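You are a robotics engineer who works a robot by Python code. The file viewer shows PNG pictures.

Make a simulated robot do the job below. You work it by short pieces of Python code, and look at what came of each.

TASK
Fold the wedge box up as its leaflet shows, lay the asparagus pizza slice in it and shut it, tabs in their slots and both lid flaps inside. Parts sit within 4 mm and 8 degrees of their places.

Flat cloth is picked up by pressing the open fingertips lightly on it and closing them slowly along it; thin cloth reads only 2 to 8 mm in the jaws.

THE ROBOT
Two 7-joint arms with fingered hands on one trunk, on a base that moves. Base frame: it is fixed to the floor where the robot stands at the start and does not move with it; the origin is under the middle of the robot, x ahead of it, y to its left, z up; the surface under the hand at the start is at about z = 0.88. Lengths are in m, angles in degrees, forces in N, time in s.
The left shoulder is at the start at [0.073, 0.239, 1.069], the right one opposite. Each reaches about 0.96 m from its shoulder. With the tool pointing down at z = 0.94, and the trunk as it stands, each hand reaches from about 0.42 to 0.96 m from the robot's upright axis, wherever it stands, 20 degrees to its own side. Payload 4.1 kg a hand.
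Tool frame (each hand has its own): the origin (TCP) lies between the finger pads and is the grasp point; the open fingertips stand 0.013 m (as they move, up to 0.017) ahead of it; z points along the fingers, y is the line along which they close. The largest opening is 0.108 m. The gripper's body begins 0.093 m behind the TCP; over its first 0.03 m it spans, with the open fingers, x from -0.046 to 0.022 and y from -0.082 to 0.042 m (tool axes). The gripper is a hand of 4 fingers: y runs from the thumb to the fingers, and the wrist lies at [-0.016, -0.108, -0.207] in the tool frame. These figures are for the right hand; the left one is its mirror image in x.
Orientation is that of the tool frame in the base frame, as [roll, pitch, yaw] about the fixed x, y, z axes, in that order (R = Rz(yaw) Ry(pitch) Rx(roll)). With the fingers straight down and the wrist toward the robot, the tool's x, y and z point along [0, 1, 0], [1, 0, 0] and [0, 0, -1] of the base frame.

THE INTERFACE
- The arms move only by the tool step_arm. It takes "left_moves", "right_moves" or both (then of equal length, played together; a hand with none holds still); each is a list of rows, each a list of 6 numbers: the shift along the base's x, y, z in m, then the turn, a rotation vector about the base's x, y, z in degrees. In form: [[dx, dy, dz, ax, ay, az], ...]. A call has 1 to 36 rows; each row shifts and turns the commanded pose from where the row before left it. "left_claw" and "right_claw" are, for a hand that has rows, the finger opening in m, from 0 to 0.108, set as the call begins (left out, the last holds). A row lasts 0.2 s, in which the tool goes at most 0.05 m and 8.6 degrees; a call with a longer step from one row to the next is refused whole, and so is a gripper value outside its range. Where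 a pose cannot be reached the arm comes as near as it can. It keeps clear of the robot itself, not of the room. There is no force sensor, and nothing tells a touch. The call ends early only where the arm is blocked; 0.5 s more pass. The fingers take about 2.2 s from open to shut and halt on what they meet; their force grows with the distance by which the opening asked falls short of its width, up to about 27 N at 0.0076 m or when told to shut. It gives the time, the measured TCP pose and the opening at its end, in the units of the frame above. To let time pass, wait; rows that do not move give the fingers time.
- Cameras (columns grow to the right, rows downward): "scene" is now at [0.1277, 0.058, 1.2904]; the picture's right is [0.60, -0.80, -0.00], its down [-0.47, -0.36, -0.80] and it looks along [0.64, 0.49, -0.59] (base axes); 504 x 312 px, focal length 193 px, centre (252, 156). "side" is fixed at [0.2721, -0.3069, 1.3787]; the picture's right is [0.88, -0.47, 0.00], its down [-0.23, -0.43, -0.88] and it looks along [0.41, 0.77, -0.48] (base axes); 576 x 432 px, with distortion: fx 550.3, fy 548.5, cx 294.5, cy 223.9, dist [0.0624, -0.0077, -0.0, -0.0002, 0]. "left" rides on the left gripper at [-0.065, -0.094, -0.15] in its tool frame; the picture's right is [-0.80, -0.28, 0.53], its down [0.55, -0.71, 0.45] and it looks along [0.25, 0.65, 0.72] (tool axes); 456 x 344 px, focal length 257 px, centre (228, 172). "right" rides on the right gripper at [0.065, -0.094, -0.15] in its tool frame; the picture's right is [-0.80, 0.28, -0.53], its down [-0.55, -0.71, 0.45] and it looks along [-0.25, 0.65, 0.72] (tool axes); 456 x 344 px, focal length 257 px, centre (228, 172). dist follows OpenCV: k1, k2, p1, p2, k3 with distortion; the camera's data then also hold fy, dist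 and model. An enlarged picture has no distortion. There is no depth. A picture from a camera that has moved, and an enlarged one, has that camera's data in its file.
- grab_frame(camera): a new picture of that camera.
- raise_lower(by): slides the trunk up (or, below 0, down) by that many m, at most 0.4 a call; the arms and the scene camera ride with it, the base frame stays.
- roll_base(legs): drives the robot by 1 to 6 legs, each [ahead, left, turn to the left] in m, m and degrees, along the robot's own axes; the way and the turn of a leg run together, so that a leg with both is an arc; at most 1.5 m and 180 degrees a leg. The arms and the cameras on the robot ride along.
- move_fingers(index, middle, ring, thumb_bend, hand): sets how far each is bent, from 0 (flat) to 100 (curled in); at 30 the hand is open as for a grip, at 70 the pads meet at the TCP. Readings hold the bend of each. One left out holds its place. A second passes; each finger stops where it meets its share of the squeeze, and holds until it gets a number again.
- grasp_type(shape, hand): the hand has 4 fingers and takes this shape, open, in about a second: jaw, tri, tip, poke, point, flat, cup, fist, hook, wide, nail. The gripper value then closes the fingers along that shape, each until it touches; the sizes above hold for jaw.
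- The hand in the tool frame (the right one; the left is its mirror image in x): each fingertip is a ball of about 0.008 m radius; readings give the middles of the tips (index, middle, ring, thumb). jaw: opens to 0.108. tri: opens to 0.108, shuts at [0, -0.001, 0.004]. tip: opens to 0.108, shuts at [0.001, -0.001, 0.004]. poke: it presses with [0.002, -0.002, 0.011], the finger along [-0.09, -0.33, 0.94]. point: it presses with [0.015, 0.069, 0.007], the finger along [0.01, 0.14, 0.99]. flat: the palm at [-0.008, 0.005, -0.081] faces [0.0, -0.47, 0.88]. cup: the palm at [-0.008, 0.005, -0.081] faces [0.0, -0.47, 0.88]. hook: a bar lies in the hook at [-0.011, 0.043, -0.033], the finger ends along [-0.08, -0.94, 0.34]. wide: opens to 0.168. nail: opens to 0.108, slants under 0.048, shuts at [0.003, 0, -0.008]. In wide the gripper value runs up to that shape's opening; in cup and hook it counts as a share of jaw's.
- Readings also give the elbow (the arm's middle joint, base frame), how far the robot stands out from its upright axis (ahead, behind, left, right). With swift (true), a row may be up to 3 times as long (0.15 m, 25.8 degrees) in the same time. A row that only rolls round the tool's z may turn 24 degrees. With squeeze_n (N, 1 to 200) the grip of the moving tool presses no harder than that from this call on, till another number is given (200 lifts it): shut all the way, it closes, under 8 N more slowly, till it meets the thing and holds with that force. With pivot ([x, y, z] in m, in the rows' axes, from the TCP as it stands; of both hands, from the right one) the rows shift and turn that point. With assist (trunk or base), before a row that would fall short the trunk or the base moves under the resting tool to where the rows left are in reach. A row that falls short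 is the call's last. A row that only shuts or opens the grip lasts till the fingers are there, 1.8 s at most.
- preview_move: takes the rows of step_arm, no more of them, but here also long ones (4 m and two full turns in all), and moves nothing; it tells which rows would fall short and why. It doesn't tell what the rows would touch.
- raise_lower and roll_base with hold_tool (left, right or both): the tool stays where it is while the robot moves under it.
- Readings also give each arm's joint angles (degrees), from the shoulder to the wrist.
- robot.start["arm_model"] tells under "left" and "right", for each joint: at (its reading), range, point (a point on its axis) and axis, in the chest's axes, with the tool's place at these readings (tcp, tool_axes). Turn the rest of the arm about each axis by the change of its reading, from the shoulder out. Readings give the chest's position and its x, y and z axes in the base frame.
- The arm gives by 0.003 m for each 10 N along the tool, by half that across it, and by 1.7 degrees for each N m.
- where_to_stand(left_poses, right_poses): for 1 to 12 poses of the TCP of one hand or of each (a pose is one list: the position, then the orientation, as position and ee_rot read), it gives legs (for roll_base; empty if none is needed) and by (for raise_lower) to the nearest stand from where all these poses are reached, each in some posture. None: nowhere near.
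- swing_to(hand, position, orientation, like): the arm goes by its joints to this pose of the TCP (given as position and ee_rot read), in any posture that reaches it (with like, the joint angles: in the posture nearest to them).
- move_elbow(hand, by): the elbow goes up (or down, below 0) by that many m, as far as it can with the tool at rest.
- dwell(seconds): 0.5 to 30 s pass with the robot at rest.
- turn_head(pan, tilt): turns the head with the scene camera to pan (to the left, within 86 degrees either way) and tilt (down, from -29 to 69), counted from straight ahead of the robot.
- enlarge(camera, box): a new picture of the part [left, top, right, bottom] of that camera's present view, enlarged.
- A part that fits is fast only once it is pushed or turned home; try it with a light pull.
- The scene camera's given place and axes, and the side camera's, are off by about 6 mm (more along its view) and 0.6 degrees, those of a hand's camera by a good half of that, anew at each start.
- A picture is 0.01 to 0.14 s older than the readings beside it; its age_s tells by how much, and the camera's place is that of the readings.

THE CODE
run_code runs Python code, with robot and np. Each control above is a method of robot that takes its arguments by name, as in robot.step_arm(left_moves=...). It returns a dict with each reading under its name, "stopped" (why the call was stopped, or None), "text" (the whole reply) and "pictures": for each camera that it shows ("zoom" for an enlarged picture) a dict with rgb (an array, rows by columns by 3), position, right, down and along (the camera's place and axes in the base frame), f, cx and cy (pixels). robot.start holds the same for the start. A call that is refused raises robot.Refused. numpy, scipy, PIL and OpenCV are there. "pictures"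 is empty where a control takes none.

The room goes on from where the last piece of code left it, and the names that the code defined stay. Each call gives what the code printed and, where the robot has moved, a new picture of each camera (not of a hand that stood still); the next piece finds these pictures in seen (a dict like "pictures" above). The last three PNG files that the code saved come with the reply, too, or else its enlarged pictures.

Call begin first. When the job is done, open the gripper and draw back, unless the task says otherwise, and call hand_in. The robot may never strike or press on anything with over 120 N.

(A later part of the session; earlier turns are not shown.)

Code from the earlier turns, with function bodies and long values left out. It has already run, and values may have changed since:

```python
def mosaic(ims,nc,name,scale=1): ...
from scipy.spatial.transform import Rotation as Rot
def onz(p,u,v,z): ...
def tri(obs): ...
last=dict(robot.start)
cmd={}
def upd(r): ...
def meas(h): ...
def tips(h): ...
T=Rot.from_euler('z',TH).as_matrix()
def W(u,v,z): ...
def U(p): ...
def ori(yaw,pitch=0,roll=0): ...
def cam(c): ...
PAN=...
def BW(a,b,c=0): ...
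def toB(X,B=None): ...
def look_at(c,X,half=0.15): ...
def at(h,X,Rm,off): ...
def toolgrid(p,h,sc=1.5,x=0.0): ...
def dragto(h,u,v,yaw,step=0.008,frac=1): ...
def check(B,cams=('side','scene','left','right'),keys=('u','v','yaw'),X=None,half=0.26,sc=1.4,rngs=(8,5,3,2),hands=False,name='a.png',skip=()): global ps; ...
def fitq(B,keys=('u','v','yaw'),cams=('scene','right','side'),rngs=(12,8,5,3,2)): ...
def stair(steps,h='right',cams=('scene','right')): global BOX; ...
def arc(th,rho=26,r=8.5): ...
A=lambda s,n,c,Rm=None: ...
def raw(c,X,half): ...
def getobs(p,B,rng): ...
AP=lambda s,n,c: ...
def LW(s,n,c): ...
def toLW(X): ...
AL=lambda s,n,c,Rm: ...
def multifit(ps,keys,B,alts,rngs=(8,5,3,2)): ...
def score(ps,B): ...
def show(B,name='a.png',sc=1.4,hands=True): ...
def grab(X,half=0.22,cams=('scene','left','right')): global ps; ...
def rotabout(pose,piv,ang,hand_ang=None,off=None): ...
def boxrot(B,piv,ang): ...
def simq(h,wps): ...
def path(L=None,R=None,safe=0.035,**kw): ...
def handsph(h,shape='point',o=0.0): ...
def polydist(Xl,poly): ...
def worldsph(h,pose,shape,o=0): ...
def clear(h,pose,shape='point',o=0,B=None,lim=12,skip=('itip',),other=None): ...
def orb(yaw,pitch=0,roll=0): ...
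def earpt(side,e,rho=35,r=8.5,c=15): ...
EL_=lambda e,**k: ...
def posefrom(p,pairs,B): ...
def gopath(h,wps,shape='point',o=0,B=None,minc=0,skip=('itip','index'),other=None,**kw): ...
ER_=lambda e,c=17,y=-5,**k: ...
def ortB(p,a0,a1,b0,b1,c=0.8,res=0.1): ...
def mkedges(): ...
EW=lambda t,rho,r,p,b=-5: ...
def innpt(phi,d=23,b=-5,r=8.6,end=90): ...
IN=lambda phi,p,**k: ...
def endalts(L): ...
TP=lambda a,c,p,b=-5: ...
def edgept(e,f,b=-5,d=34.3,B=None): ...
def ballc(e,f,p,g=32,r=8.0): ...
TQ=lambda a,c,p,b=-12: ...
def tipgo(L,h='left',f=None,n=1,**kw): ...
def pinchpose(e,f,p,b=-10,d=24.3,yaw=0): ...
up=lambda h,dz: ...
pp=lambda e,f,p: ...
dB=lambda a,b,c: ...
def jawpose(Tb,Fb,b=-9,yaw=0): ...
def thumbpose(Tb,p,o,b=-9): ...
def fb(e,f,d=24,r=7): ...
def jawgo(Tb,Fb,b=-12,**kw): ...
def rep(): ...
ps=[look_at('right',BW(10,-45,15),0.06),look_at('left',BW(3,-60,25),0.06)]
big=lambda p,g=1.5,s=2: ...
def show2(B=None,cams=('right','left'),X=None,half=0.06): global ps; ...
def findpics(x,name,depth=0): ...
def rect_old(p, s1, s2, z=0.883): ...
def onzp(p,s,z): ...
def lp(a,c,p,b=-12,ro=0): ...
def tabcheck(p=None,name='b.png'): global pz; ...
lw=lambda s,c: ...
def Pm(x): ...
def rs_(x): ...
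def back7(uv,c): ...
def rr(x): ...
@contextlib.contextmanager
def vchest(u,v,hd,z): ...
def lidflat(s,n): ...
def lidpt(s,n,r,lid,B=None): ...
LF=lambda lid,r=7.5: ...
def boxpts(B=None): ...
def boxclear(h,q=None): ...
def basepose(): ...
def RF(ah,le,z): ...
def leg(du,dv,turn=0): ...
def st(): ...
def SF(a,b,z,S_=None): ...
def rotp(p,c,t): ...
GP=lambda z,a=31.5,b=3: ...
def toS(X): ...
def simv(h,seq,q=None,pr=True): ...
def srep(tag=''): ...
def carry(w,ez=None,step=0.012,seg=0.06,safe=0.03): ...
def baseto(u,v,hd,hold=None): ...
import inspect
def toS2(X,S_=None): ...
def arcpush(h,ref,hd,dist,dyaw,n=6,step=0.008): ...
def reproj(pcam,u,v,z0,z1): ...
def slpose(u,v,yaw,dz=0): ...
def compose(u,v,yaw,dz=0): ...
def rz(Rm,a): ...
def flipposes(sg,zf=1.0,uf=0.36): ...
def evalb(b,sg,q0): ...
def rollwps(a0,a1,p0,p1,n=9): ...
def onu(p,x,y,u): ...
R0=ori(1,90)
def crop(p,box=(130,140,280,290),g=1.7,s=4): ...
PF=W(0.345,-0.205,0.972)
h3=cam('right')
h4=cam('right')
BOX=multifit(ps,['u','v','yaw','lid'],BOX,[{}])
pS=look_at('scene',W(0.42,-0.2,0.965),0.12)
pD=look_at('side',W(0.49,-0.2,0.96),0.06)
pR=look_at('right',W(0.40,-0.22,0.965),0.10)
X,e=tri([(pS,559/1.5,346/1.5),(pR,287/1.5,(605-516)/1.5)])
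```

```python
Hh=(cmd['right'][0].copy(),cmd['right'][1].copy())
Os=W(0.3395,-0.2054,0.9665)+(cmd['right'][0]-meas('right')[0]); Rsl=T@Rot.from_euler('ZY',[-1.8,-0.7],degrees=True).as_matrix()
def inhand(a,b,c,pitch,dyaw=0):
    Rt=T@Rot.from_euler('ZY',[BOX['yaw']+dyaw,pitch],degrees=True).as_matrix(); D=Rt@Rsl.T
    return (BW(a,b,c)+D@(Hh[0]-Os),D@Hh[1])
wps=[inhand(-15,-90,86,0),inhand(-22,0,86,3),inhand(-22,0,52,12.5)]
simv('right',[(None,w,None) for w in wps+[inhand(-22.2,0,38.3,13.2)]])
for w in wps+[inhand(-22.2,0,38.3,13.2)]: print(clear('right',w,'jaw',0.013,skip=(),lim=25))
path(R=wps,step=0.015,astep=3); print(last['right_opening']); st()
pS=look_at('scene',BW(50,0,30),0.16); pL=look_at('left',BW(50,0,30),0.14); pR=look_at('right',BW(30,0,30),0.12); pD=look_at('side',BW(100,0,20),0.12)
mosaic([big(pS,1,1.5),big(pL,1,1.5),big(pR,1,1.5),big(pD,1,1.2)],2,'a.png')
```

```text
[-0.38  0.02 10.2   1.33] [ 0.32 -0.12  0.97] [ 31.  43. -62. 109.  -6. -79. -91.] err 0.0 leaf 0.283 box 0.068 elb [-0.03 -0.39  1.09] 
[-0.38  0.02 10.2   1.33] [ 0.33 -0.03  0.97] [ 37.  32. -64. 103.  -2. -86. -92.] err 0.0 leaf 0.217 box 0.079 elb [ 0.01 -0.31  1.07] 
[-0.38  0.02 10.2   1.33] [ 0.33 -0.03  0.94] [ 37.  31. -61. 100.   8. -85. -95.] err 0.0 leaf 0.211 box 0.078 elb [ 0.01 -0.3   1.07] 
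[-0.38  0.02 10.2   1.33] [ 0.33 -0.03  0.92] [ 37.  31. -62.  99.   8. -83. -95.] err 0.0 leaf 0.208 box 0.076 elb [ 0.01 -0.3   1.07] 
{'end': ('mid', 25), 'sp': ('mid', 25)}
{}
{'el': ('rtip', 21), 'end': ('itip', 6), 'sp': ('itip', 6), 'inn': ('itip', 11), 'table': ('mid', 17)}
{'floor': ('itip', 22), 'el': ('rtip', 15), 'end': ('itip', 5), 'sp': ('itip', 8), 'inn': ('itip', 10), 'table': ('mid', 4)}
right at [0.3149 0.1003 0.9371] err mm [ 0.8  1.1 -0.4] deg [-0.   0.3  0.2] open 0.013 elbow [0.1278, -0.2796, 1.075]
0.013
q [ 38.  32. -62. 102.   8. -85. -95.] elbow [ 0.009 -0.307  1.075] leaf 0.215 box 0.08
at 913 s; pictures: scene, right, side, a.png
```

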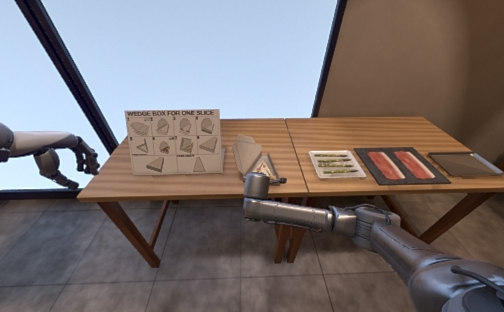

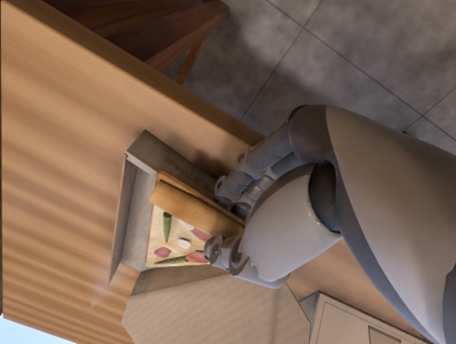

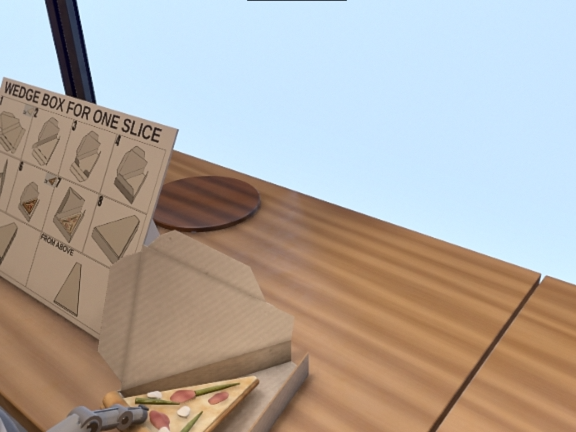

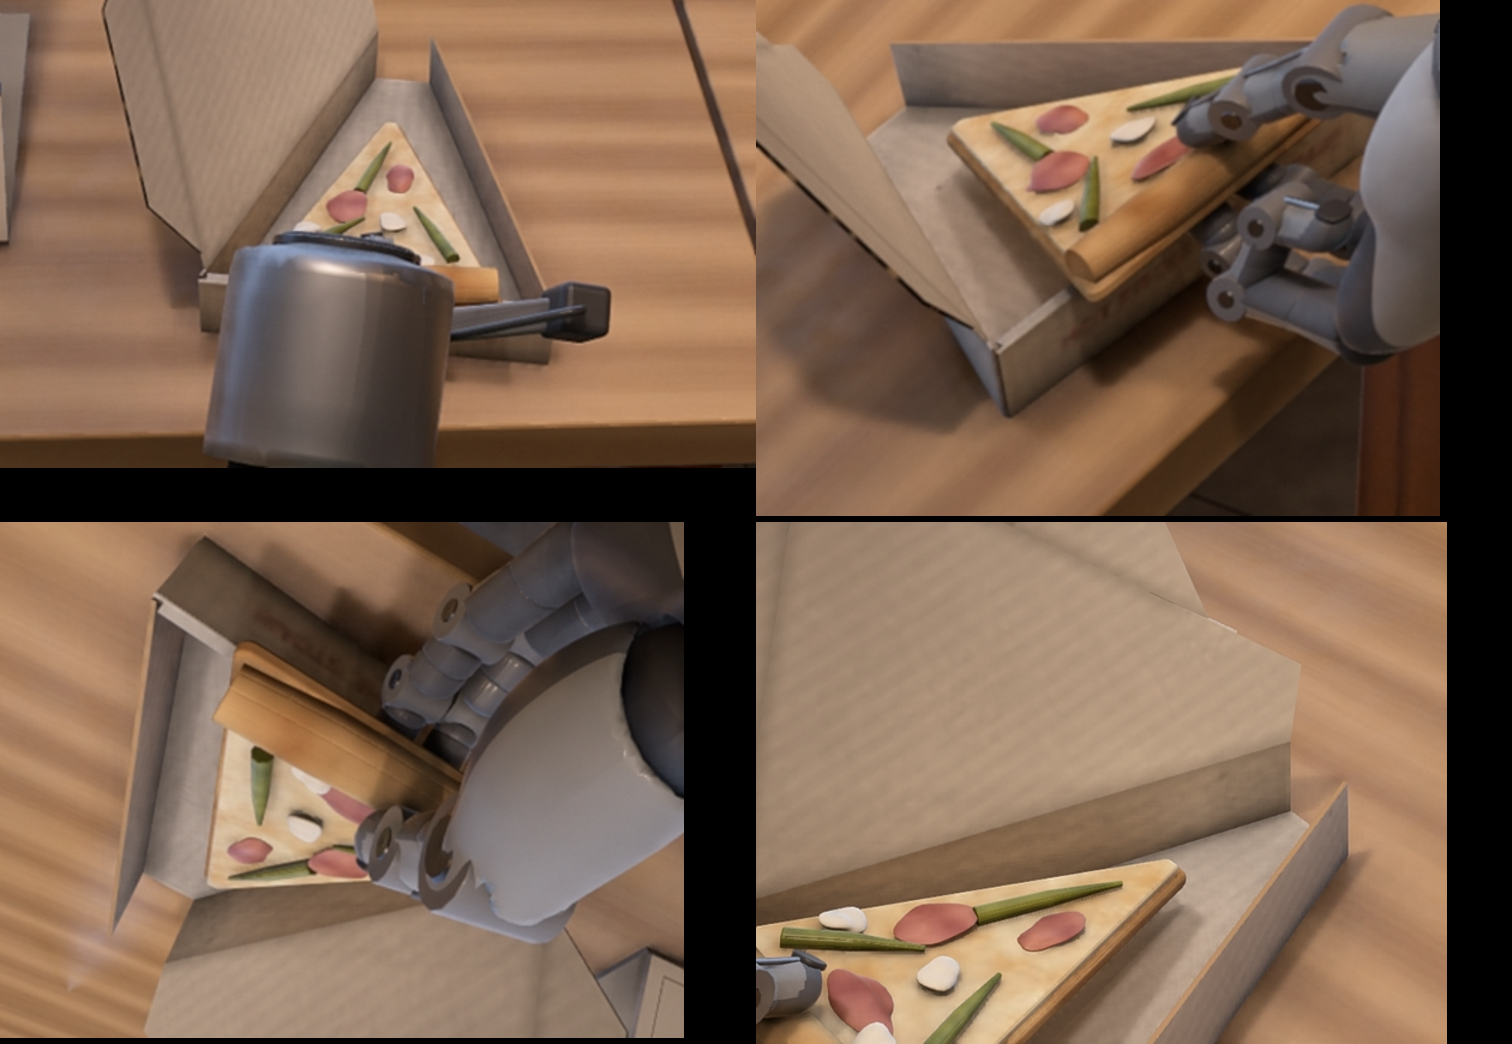

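```python
path(R=[inhand(-22,0,44,13),inhand(-22,0,38.5,13.2)],step=0.004,astep=2)
p0=look_at('left',BW(50,0,30),0.14)
upd(robot.step_arm(right_moves=[[0,0,0,0,0,0]],right_claw=0.025)); upd(robot.dwell(seconds=0.6))
print(last['right_opening'],[toB(t).round(1) for t in tips('right')])
p1=look_at('left',BW(50,0,30),0.14)
p,Rm=cmd['right']
path(R=[(p-0.03*Rm[:,2],Rm)],step=0.005)
p2=look_at('left',BW(50,0,30),0.14); pR=look_at('right',BW(30,0,30),0.12)
mosaic([big(p0,1,1.5),big(p1,1,1.5),big(p2,1,1.5),big(pR,1,1.5)],2,'a.png')
```

```text
right at [0.3151 0.0983 0.9283] err mm [ 0.9 -1.   4.4] deg [0.1 0.1 0.4] open 0.0131 elbow [0.1275, -0.2825, 1.0735]
0.0263 [array([-15.6,  -9.8,  23.2]), array([-15.9,  10.7,  23.1]), array([-72.8,  23.7,  66.2]), array([-4.8,  2.5, 68.1])]
right at [0.2868 0.0896 0.9313] err mm [ 0.4 -1.   0.2] deg [-0.2  0.4  0.3] open 0.0257 elbow [0.1211, -0.2906, 1.0637]
at 918 s; pictures: scene, right, side, a.png
```

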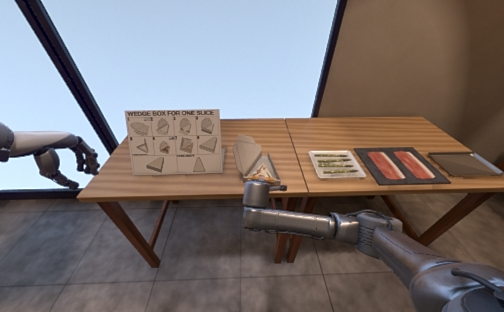

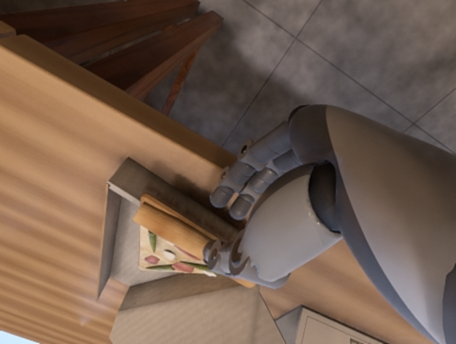

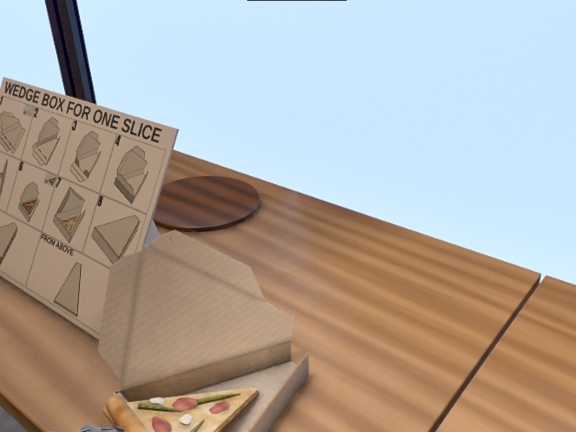

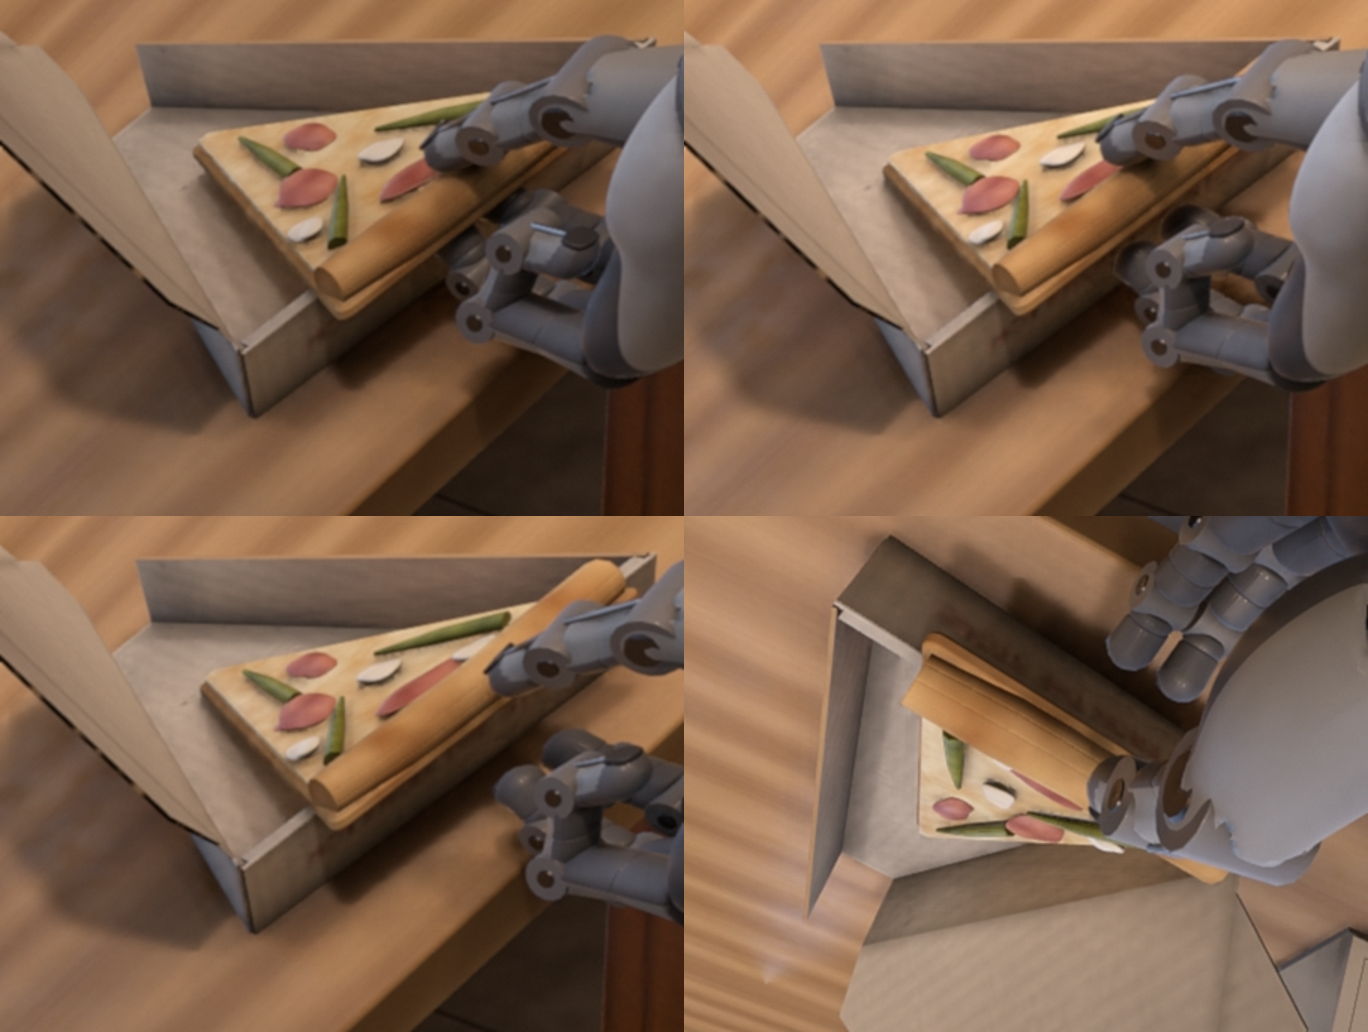

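```python
p,Rm=cmd['right']
wps=[(p-0.025*Rm[:,2]+[0,0,0.01],Rm),(W(0.25,-0.08,1.03),Rm),(W(0.30,-0.15,1.05),ori(135,-0,0)@Rot.from_euler('x',0,degrees=True).as_matrix())]
Rmid=T@Rot.from_euler('ZY',[0,45],degrees=True).as_matrix()@T.T@rz(ori(0,90),-90)
wps[2]=(W(0.30,-0.15,1.05),Rmid); wps+= [(W(0.33,-0.10,1.03),ori(-8.4,0))]
simv('right',[(None,w,None) for w in wps])
path(R=wps,step=0.03,astep=8,rclaw=0.04); st()
grab(BW(80,10,20),0.2,cams=('scene','side','left','right'))
BOX=multifit(ps,['u','v','yaw','lid'],BOX,[{}]); BP=boxpts()
pR=look_at('right',BW(30,0,30),0.13); pL=look_at('left',BW(50,0,30),0.14); pS=look_at('scene',BW(50,0,30),0.14)
mosaic([big(pR,1,2),big(pL,1,2),big(pS,1,1.8)],2,'a.png')
```

```text
[-0.38  0.02 10.2   1.33] [ 0.27 -0.03  0.95] [ 35.  31. -63. 110.   6. -92. -92.] err 0.0 leaf 0.252 box 0.133 elb [-0.   -0.31  1.06] 
[-0.38  0.02 10.2   1.33] [ 0.25 -0.08  1.03] [  34.   40.  -57.  127.   12. -102.  -94.] err 0.0 leaf 0.276 box 0.146 elb [-0.   -0.36  1.09] 
[-0.38  0.02 10.2   1.33] [ 0.3  -0.15  1.05] [ 16.  30.  -3. 123.  48. -75. -65.] err 0.0 leaf 0.329 box 0.179 elb [-0.1  -0.36  1.02] 
[-0.38  0.02 10.2   1.33] [ 0.33 -0.1   1.03] [ 35.  -5.   5.  99. -20. -97.  17.] err 0.0 leaf 0.282 box 0.171 elb [-0.04 -0.11  1.03] 
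right at [0.3439 0.0345 1.0304] err mm [ 0.9 -1.2  0.4] deg [-0.3  0.  -0. ] open 0.0382 elbow [0.0616, -0.205, 1.0254]
q [  33.   12.  -12.  104.   -2. -102.   36.] elbow [-0.023 -0.213  1.025] leaf 0.286 box 0.174
{'u': 0.3416, 'v': -0.0318, 'yaw': -8.8, 'lid': -22.7} score 289.83
at 925 s; pictures: scene, right, side, a.png
```

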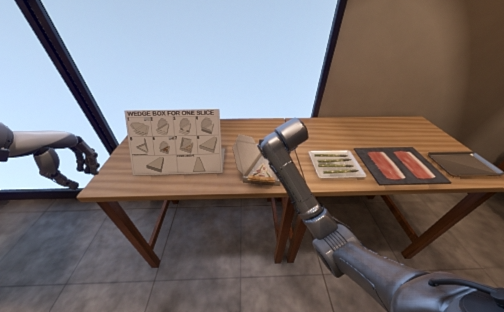

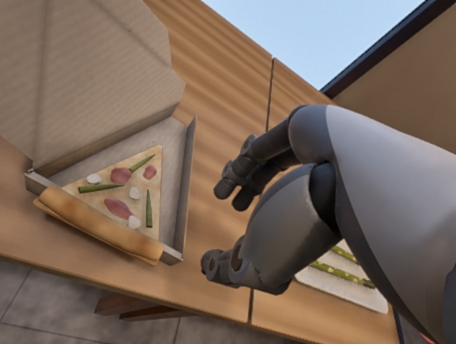

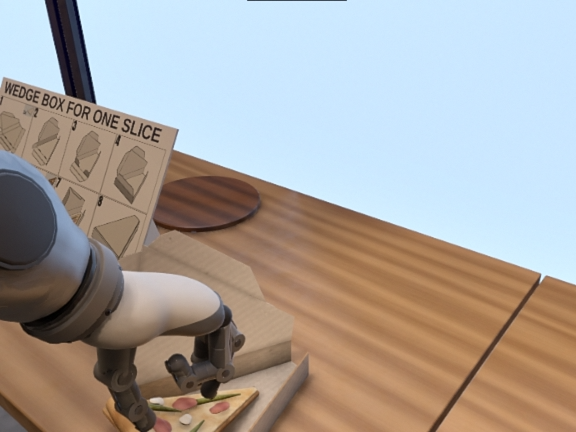

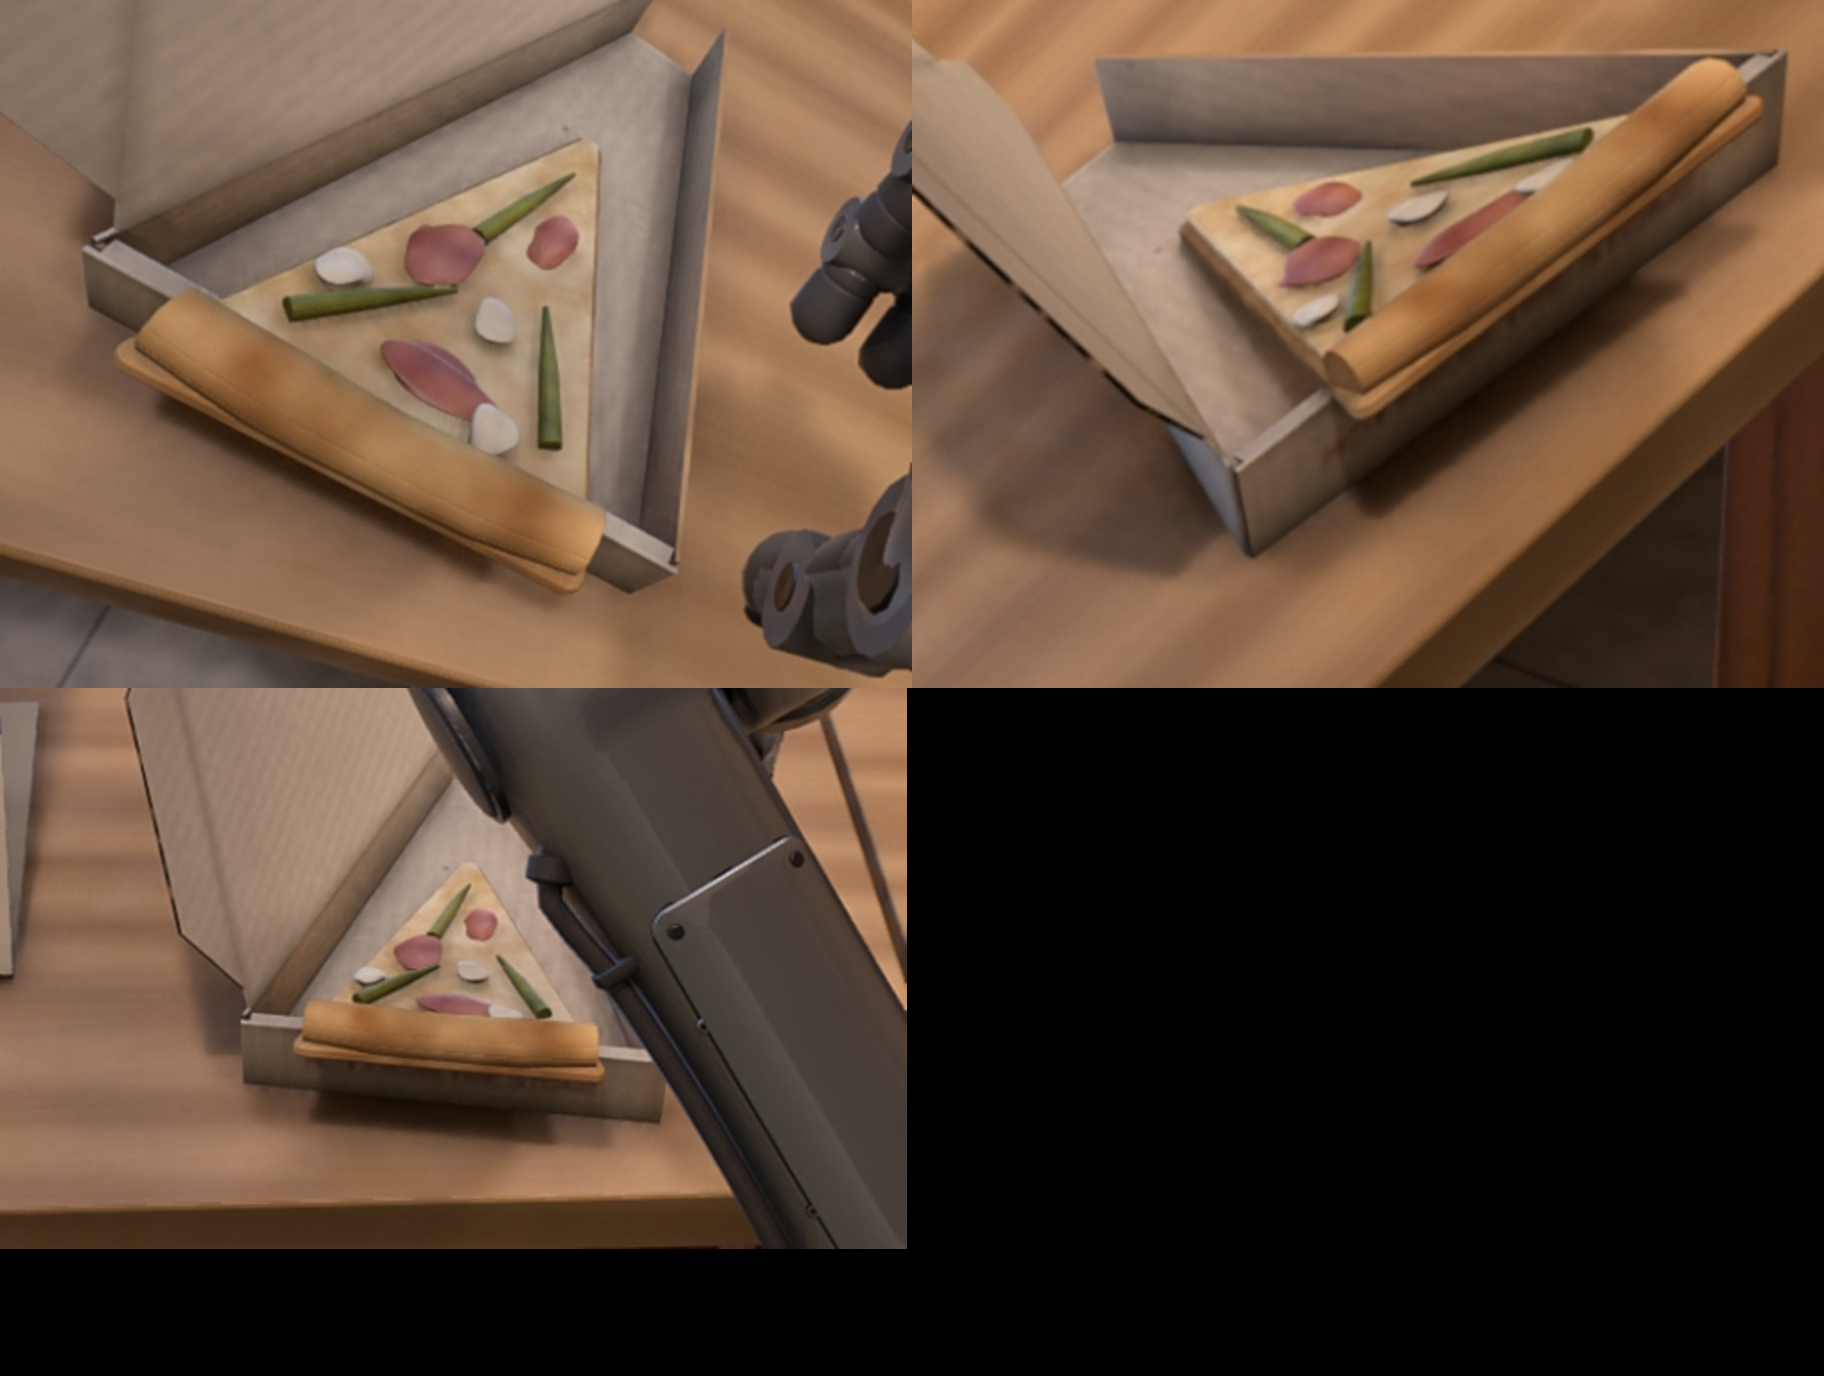

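```python
def tB(obs):
    X,e=tri(obs); print(toB(X).round(1),(np.array(e)*1000).round(1)); return X
CL=tB([(pR,118/2,355/2),(pL,(1358-912)/2,412/2),(pS,295/1.8,(1048-688)/1.8)])
CR=tB([(pR,574/2,590/2),(pL,(1762-912)/2,103/2),(pS,603/1.8,(1074-688)/1.8)])
TP=tB([(pR,592/2,142/2),(pL,(1190-912)/2,214/2),(pS,470/1.8,(865-688)/1.8)])
print('wall corners'); tB([(pR,84/2,247/2),(pL,(1238-912)/2,470/2),(pS,243/1.8,(1020-688)/1.8)]); tB([(pR,677/2,572/2),(pL,(1786-912)/2,52/2)])
print('roll end'); tB([(pR,165/2,305/2),(pL,(1345-912)/2,355/2),(pS,305/1.8,(1010-688)/1.8)])
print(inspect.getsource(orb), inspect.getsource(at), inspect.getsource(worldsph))
Tp=np.array(tips('right')); p,Rm=meas('right'); print(((Tp-p)@Rm).round(4))
```

```text
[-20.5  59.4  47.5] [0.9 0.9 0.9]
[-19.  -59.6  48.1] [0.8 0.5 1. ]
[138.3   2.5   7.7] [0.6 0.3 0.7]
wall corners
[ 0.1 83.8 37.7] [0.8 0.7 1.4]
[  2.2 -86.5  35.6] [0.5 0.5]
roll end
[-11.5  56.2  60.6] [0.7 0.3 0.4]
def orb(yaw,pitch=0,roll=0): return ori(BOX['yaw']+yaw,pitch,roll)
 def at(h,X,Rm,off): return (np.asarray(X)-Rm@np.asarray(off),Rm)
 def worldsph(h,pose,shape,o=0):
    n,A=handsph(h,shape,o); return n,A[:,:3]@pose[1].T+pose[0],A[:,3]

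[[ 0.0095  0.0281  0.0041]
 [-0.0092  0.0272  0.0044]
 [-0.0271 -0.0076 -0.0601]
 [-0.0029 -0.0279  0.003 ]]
at 925 s; pictures: none, as the robot has not moved
```

```python
def slB(x,y,b=0,o=(-20.7,44.4),th=15.5):
    t=np.radians(th); return BW(o[0]+x*np.cos(t)+y*np.sin(t),b,o[1]-x*np.sin(t)+y*np.cos(t))
def frS(X,o=(-20.7,44.4),th=15.5):
    a,b,c=toB(X); t=np.radians(th); a-=o[0]; c-=o[1]; return np.array([a*np.cos(t)-c*np.sin(t),b,a*np.sin(t)+c*np.cos(t)])
Rq=orb(0.5,9.5-15.5)
wps=[(slB(8.5,55,1),Rq),(slB(8.5,25,1),Rq)]
for w in wps+[(slB(8.5,17,1),Rq),(BW(52+8.5,0,19),orb(0,9.5))]: print(clear('right',w,'jaw',0.032,skip=(),lim=25))
simv('right',[(None,w,None) for w in wps+[(BW(52+8.5,0,19),orb(0,9.5))]])
path(R=wps,step=0.015,rclaw=0.034)
path(R=[(slB(8.5,17.5,1),Rq)],step=0.003)
print(last['right_opening'],[frS(t).round(1) for t in tips('right')])
pR=look_at('right',BW(0,0,45),0.07); pL=look_at('left',BW(0,0,45),0.08)
mosaic([big(pR,1.2,2),big(pL,1.2,2)],2,'a.png')
```

```text
{}
{'end': ('itip', 21), 'sp': ('itip', 19), 'inn': ('itip', 19)}
{'end': ('itip', 14), 'sp': ('itip', 11), 'inn': ('itip', 11)}
{'floor': ('ttip', 4), 'wr': ('ring', 17), 'end': ('thumb', 13), 'sp': ('thumb', 9), 'inn': ('thumb', 9), 'table': ('ttip', 6)}
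[-0.38  0.02 10.2   1.32] [ 0.34 -0.03  0.98] [ 37.   7. -16.  89.  -3. -97.  41.] err 0.0 leaf 0.199 box 0.102 elb [-0.01 -0.17  1.04] 
[-0.38  0.02 10.2   1.32] [ 0.34 -0.03  0.95] [ 34.   6. -17.  88.  -4. -94.  42.] err 0.0 leaf 0.194 box 0.089 elb [-0.03 -0.17  1.02] 
[-0.38  0.02 10.2   1.32] [ 0.4  -0.04  0.9 ] [ 32.   9. -22.  76. -14. -69.  51.] err 0.0 leaf 0.176 box 0.058 elb [-0.03 -0.19  1.02] 
right at [0.3213 0.1017 0.9491] err mm [-0.  -0.9  0.7] deg [-0.3  0.  -0.1] open 0.0354 elbow [0.06, -0.1929, 1.027]
right at [0.319  0.101  0.9425] err mm [-0.4 -1.1  1.3] deg [-0.3  0.  -0.1] open 0.0354 elbow [0.0609, -0.1919, 1.025]
0.0354 [array([33.1,  9.8, 18.9]), array([31.4, -9.3, 19. ]), array([-10. , -26.2,  75.6]), array([-16.4,  -2.2,  11. ])]
at 928 s; pictures: scene, right, side, a.png
```

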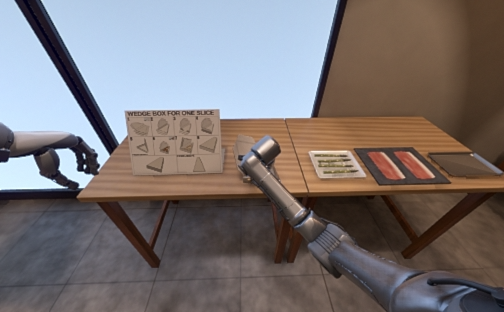

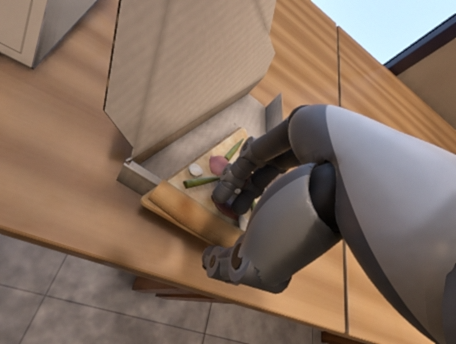

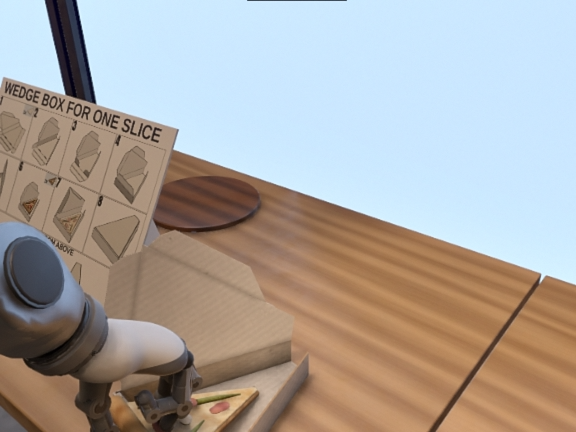

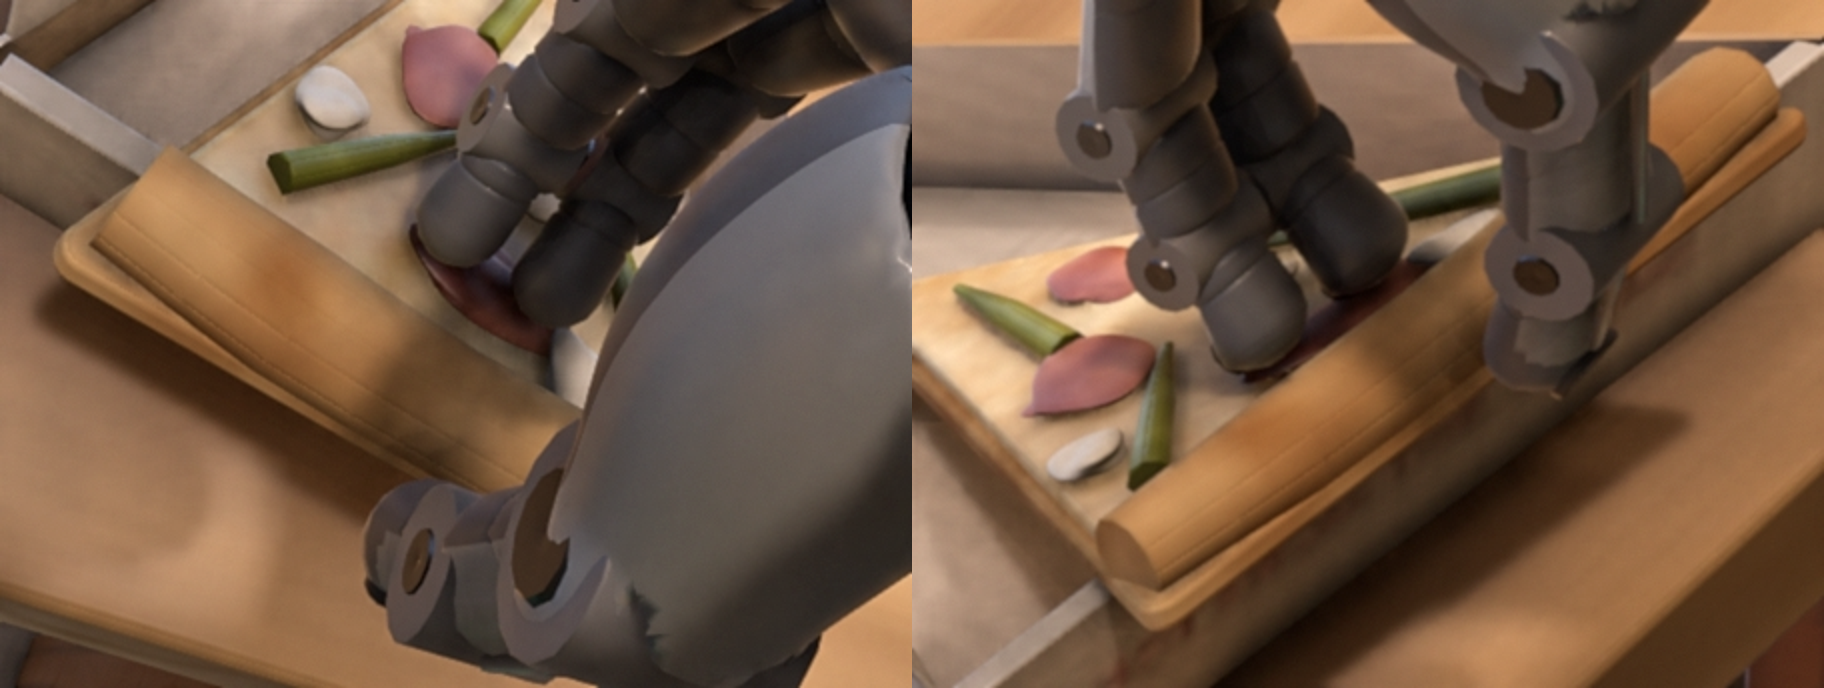

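```python
path(R=[(slB(8.5,15,1),Rq)],step=0.003)
print([frS(t).round(1) for t in tips('right')])
upd(robot.step_arm(right_moves=[[0,0,0,0,0,0]],right_claw=0.0,squeeze_n=20)); upd(robot.dwell(seconds=0.6))
print(last['right_opening'],[frS(t).round(1) for t in tips('right')])
h0=cam('right'); pL0=look_at('left',BW(50,0,30),0.13)
path(R=[up('right',0.006)],step=0.003)
print(last['right_opening'],[frS(t).round(1) for t in tips('right')])
h1=cam('right'); pL=look_at('left',BW(50,0,30),0.13)
mosaic([crop(h0,(120,110,290,280),1.2,3.5),crop(h1,(120,110,290,280),1.2,3.5),big(pL0,1.2,1.7),big(pL,1.2,1.7)],2,'a.png')
```

```text
right at [0.3194 0.1009 0.9402] err mm [ 0.7 -1.1  1.4] deg [-0.3  0.  -0.1] open 0.0354 elbow [0.0607, -0.1904, 1.025]
[array([34. ,  9.6, 16.8]), array([32.4, -9.5, 16.8]), array([ -9. , -26.4,  73.5]), array([-15.5,  -2.4,   8.9])]
0.0154 [array([18. ,  9.4, 15.4]), array([19. , -9.3, 15.8]), array([ -9.9, -27.5,  76.6]), array([-14.7,  -2. ,  10.9])]
right at [0.3197 0.1007 0.9461] err mm [ 1.  -1.3  1.3] deg [-0.4 -0.2 -0.1] open 0.0108 elbow [0.0579, -0.1904, 1.0274]
0.0108 [array([16.1,  8.6, 18.7]), array([15.7, -8.9, 19.6]), array([-10.2, -26.6,  84.2]), array([-13.9,  -1.8,  15.7])]
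at 931 s; pictures: scene, right, side, a.png
```

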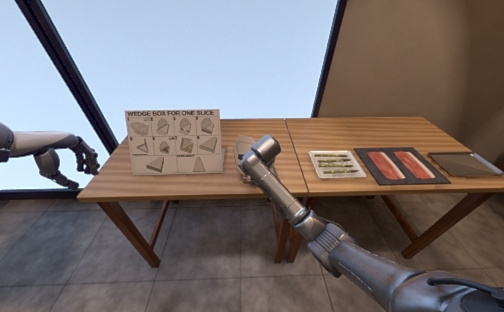

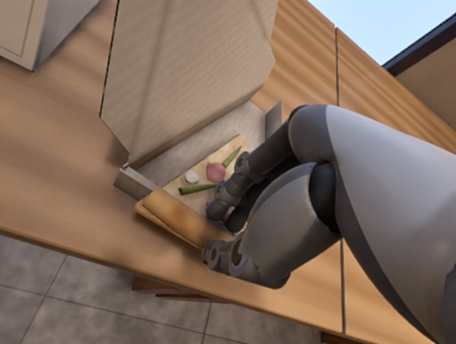

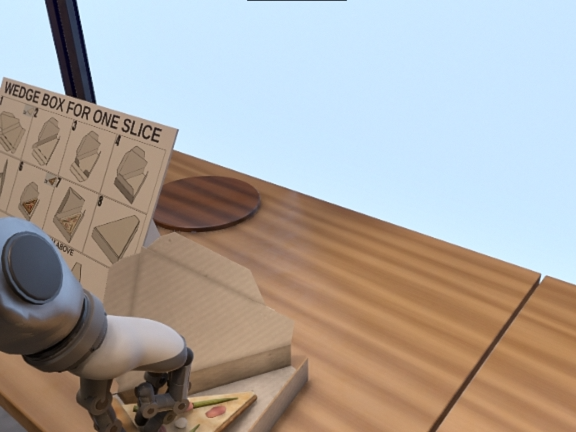

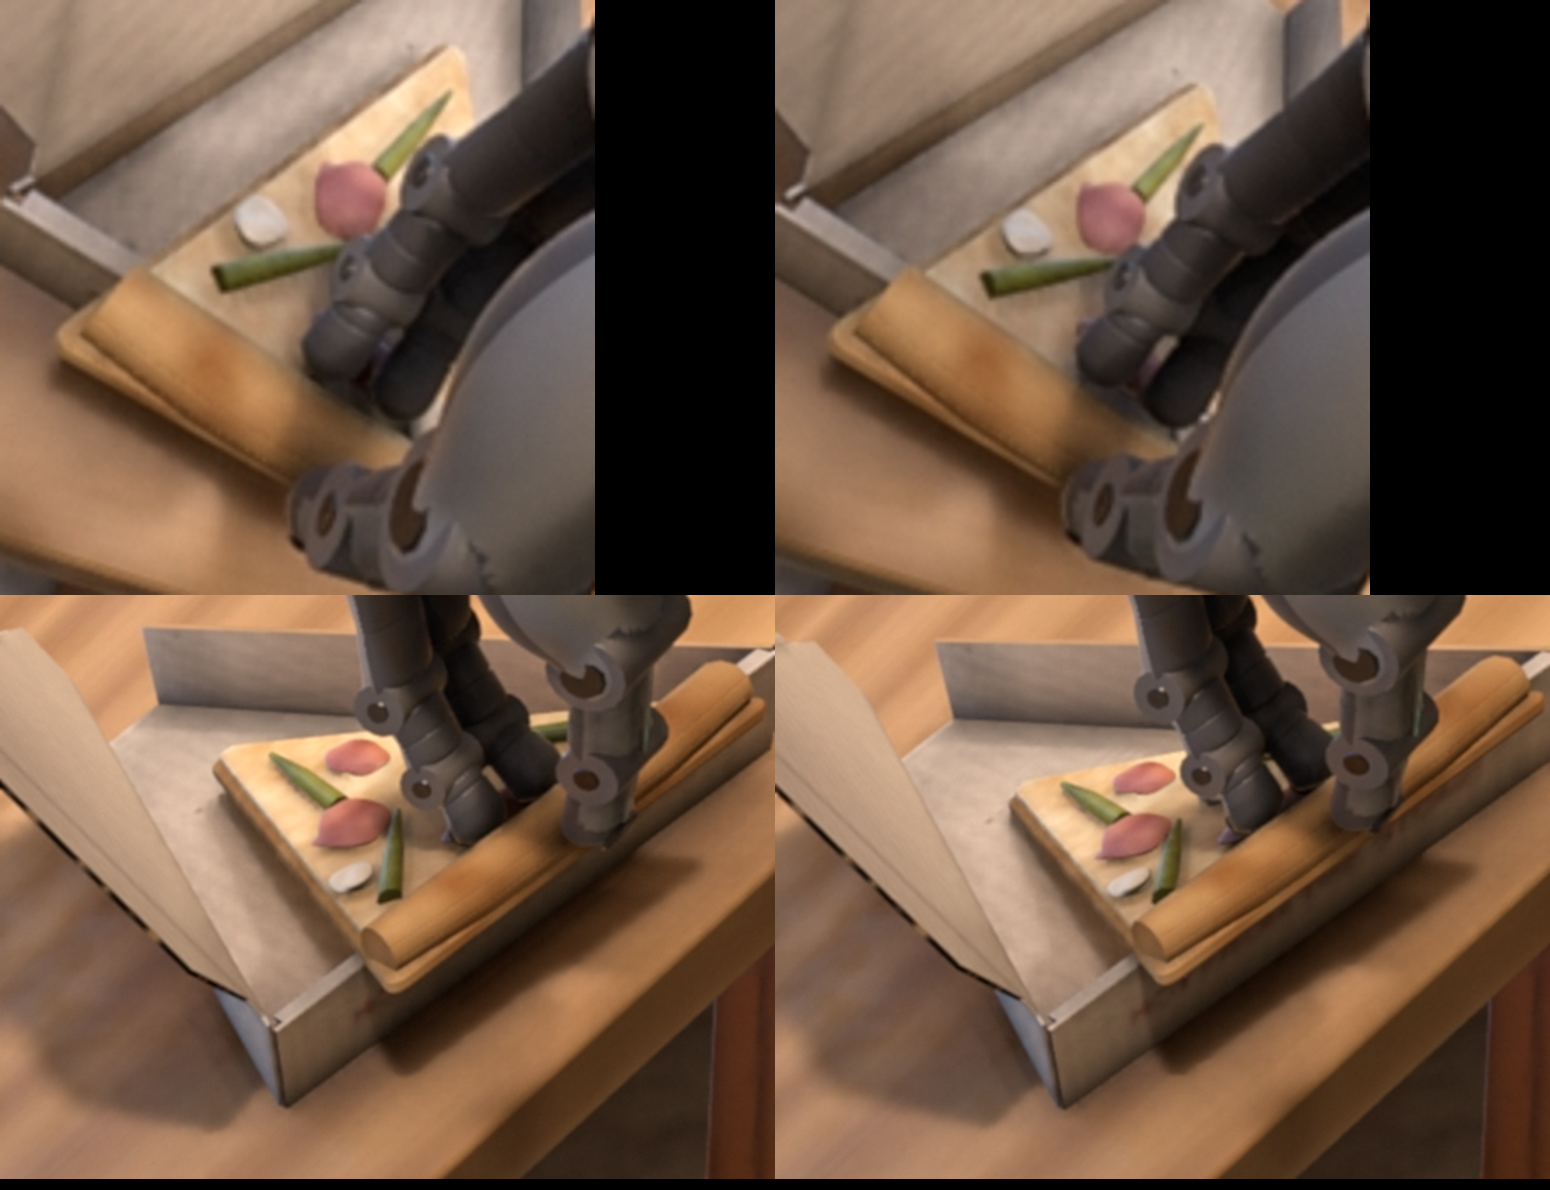

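```python
grab(BW(80,10,20),0.2,cams=('side','left','right'))
B=multifit(ps,['u','v','yaw','lid','ry'],BOX,[{}])
pR=look_at('right',BW(50,0,30),0.13); pL=look_at('left',BW(50,0,30),0.14); pD=look_at('side',BW(120,0,10),0.08)
mosaic([big(pR,1,2),big(pL,1,2),big(pD,1,1.5)],2,'a.png')
```

```text
{'u': 0.3364, 'v': -0.033, 'yaw': -10.0, 'lid': -24.1, 'ry': 0.3} score 197.79
at 931 s; pictures: a.png
```

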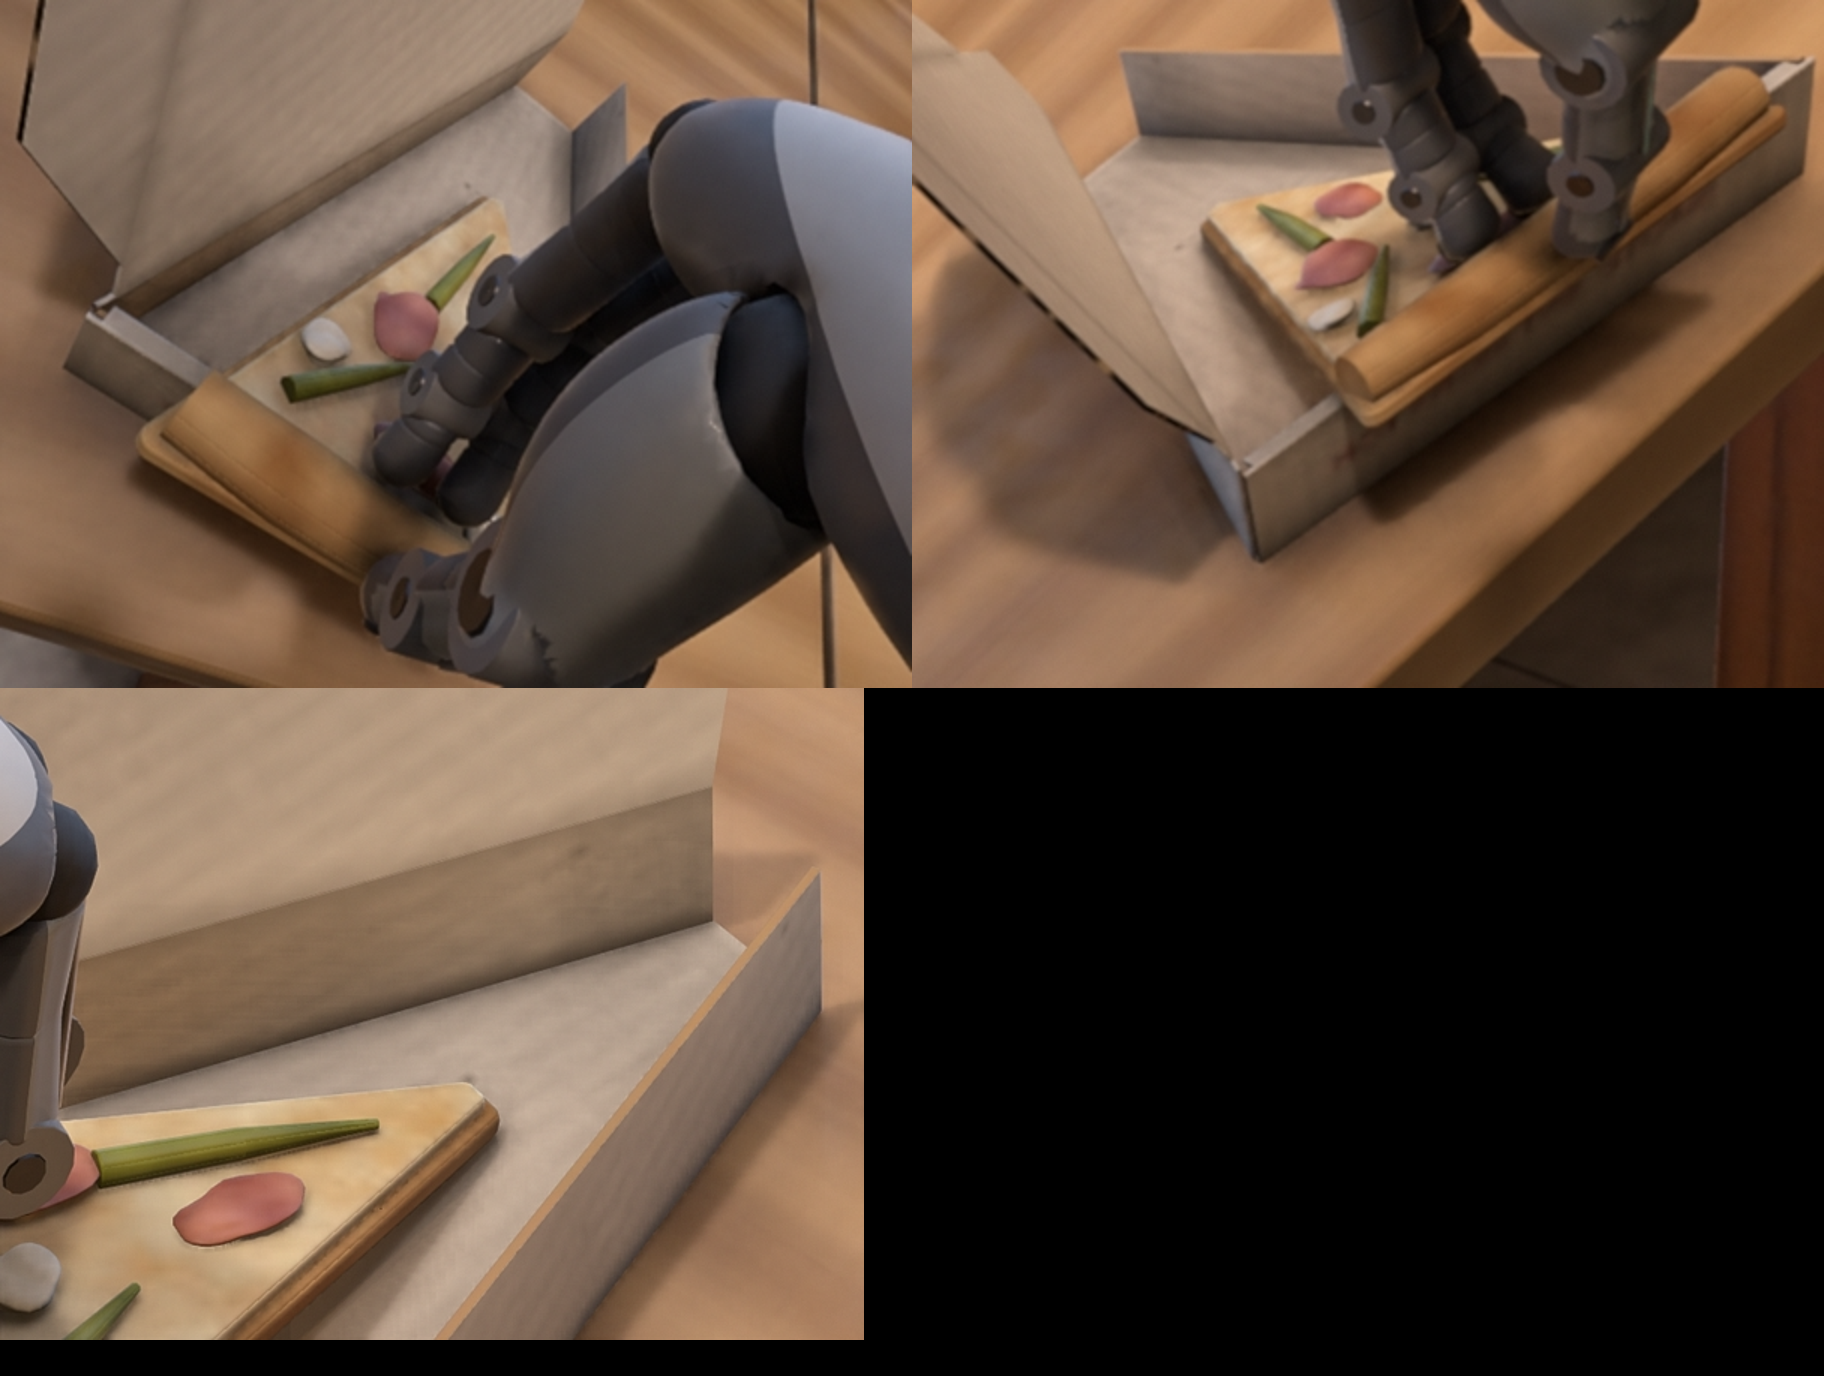

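```python
BOX=dict(B,ry=0); BP=boxpts()
p,Rm=cmd['right']; ax=BW(0,1000,0)-BW(0,0,0)
Rn=Rot.from_rotvec(-ax*np.radians(9)).as_matrix()@Rm
h0=cam('right')
path(R=[(p+[0,0,0.001],Rn)],step=0.003,astep=2.5)
h1=cam('right'); print(last['right_opening'],[toB(t).round(1) for t in tips('right')])
pL=look_at('left',BW(50,0,30),0.14); pD=look_at('side',BW(120,0,10),0.08)
mosaic([crop(h0,(120,110,290,280),1.2,3.5),crop(h1,(120,110,290,280),1.2,3.5),big(pD,1,1.3),big(pL,1.2,1.7)],2,'a.png')
```

```text
right at [0.3194 0.101  0.9493] err mm [ 0.7 -1.   3.5] deg [-0.1  0.1 -0.1] open 0.0047 elbow [0.0484, -0.2067, 1.0129]
0.0047 [array([ 0.8, 10.5, 63.4]), array([ 0.3, -6.8, 63.6]), array([-12.6, -24.7, 130.6]), array([-21.1,   0.7,  63.4])]
at 933 s; pictures: scene, right, side, a.png
```

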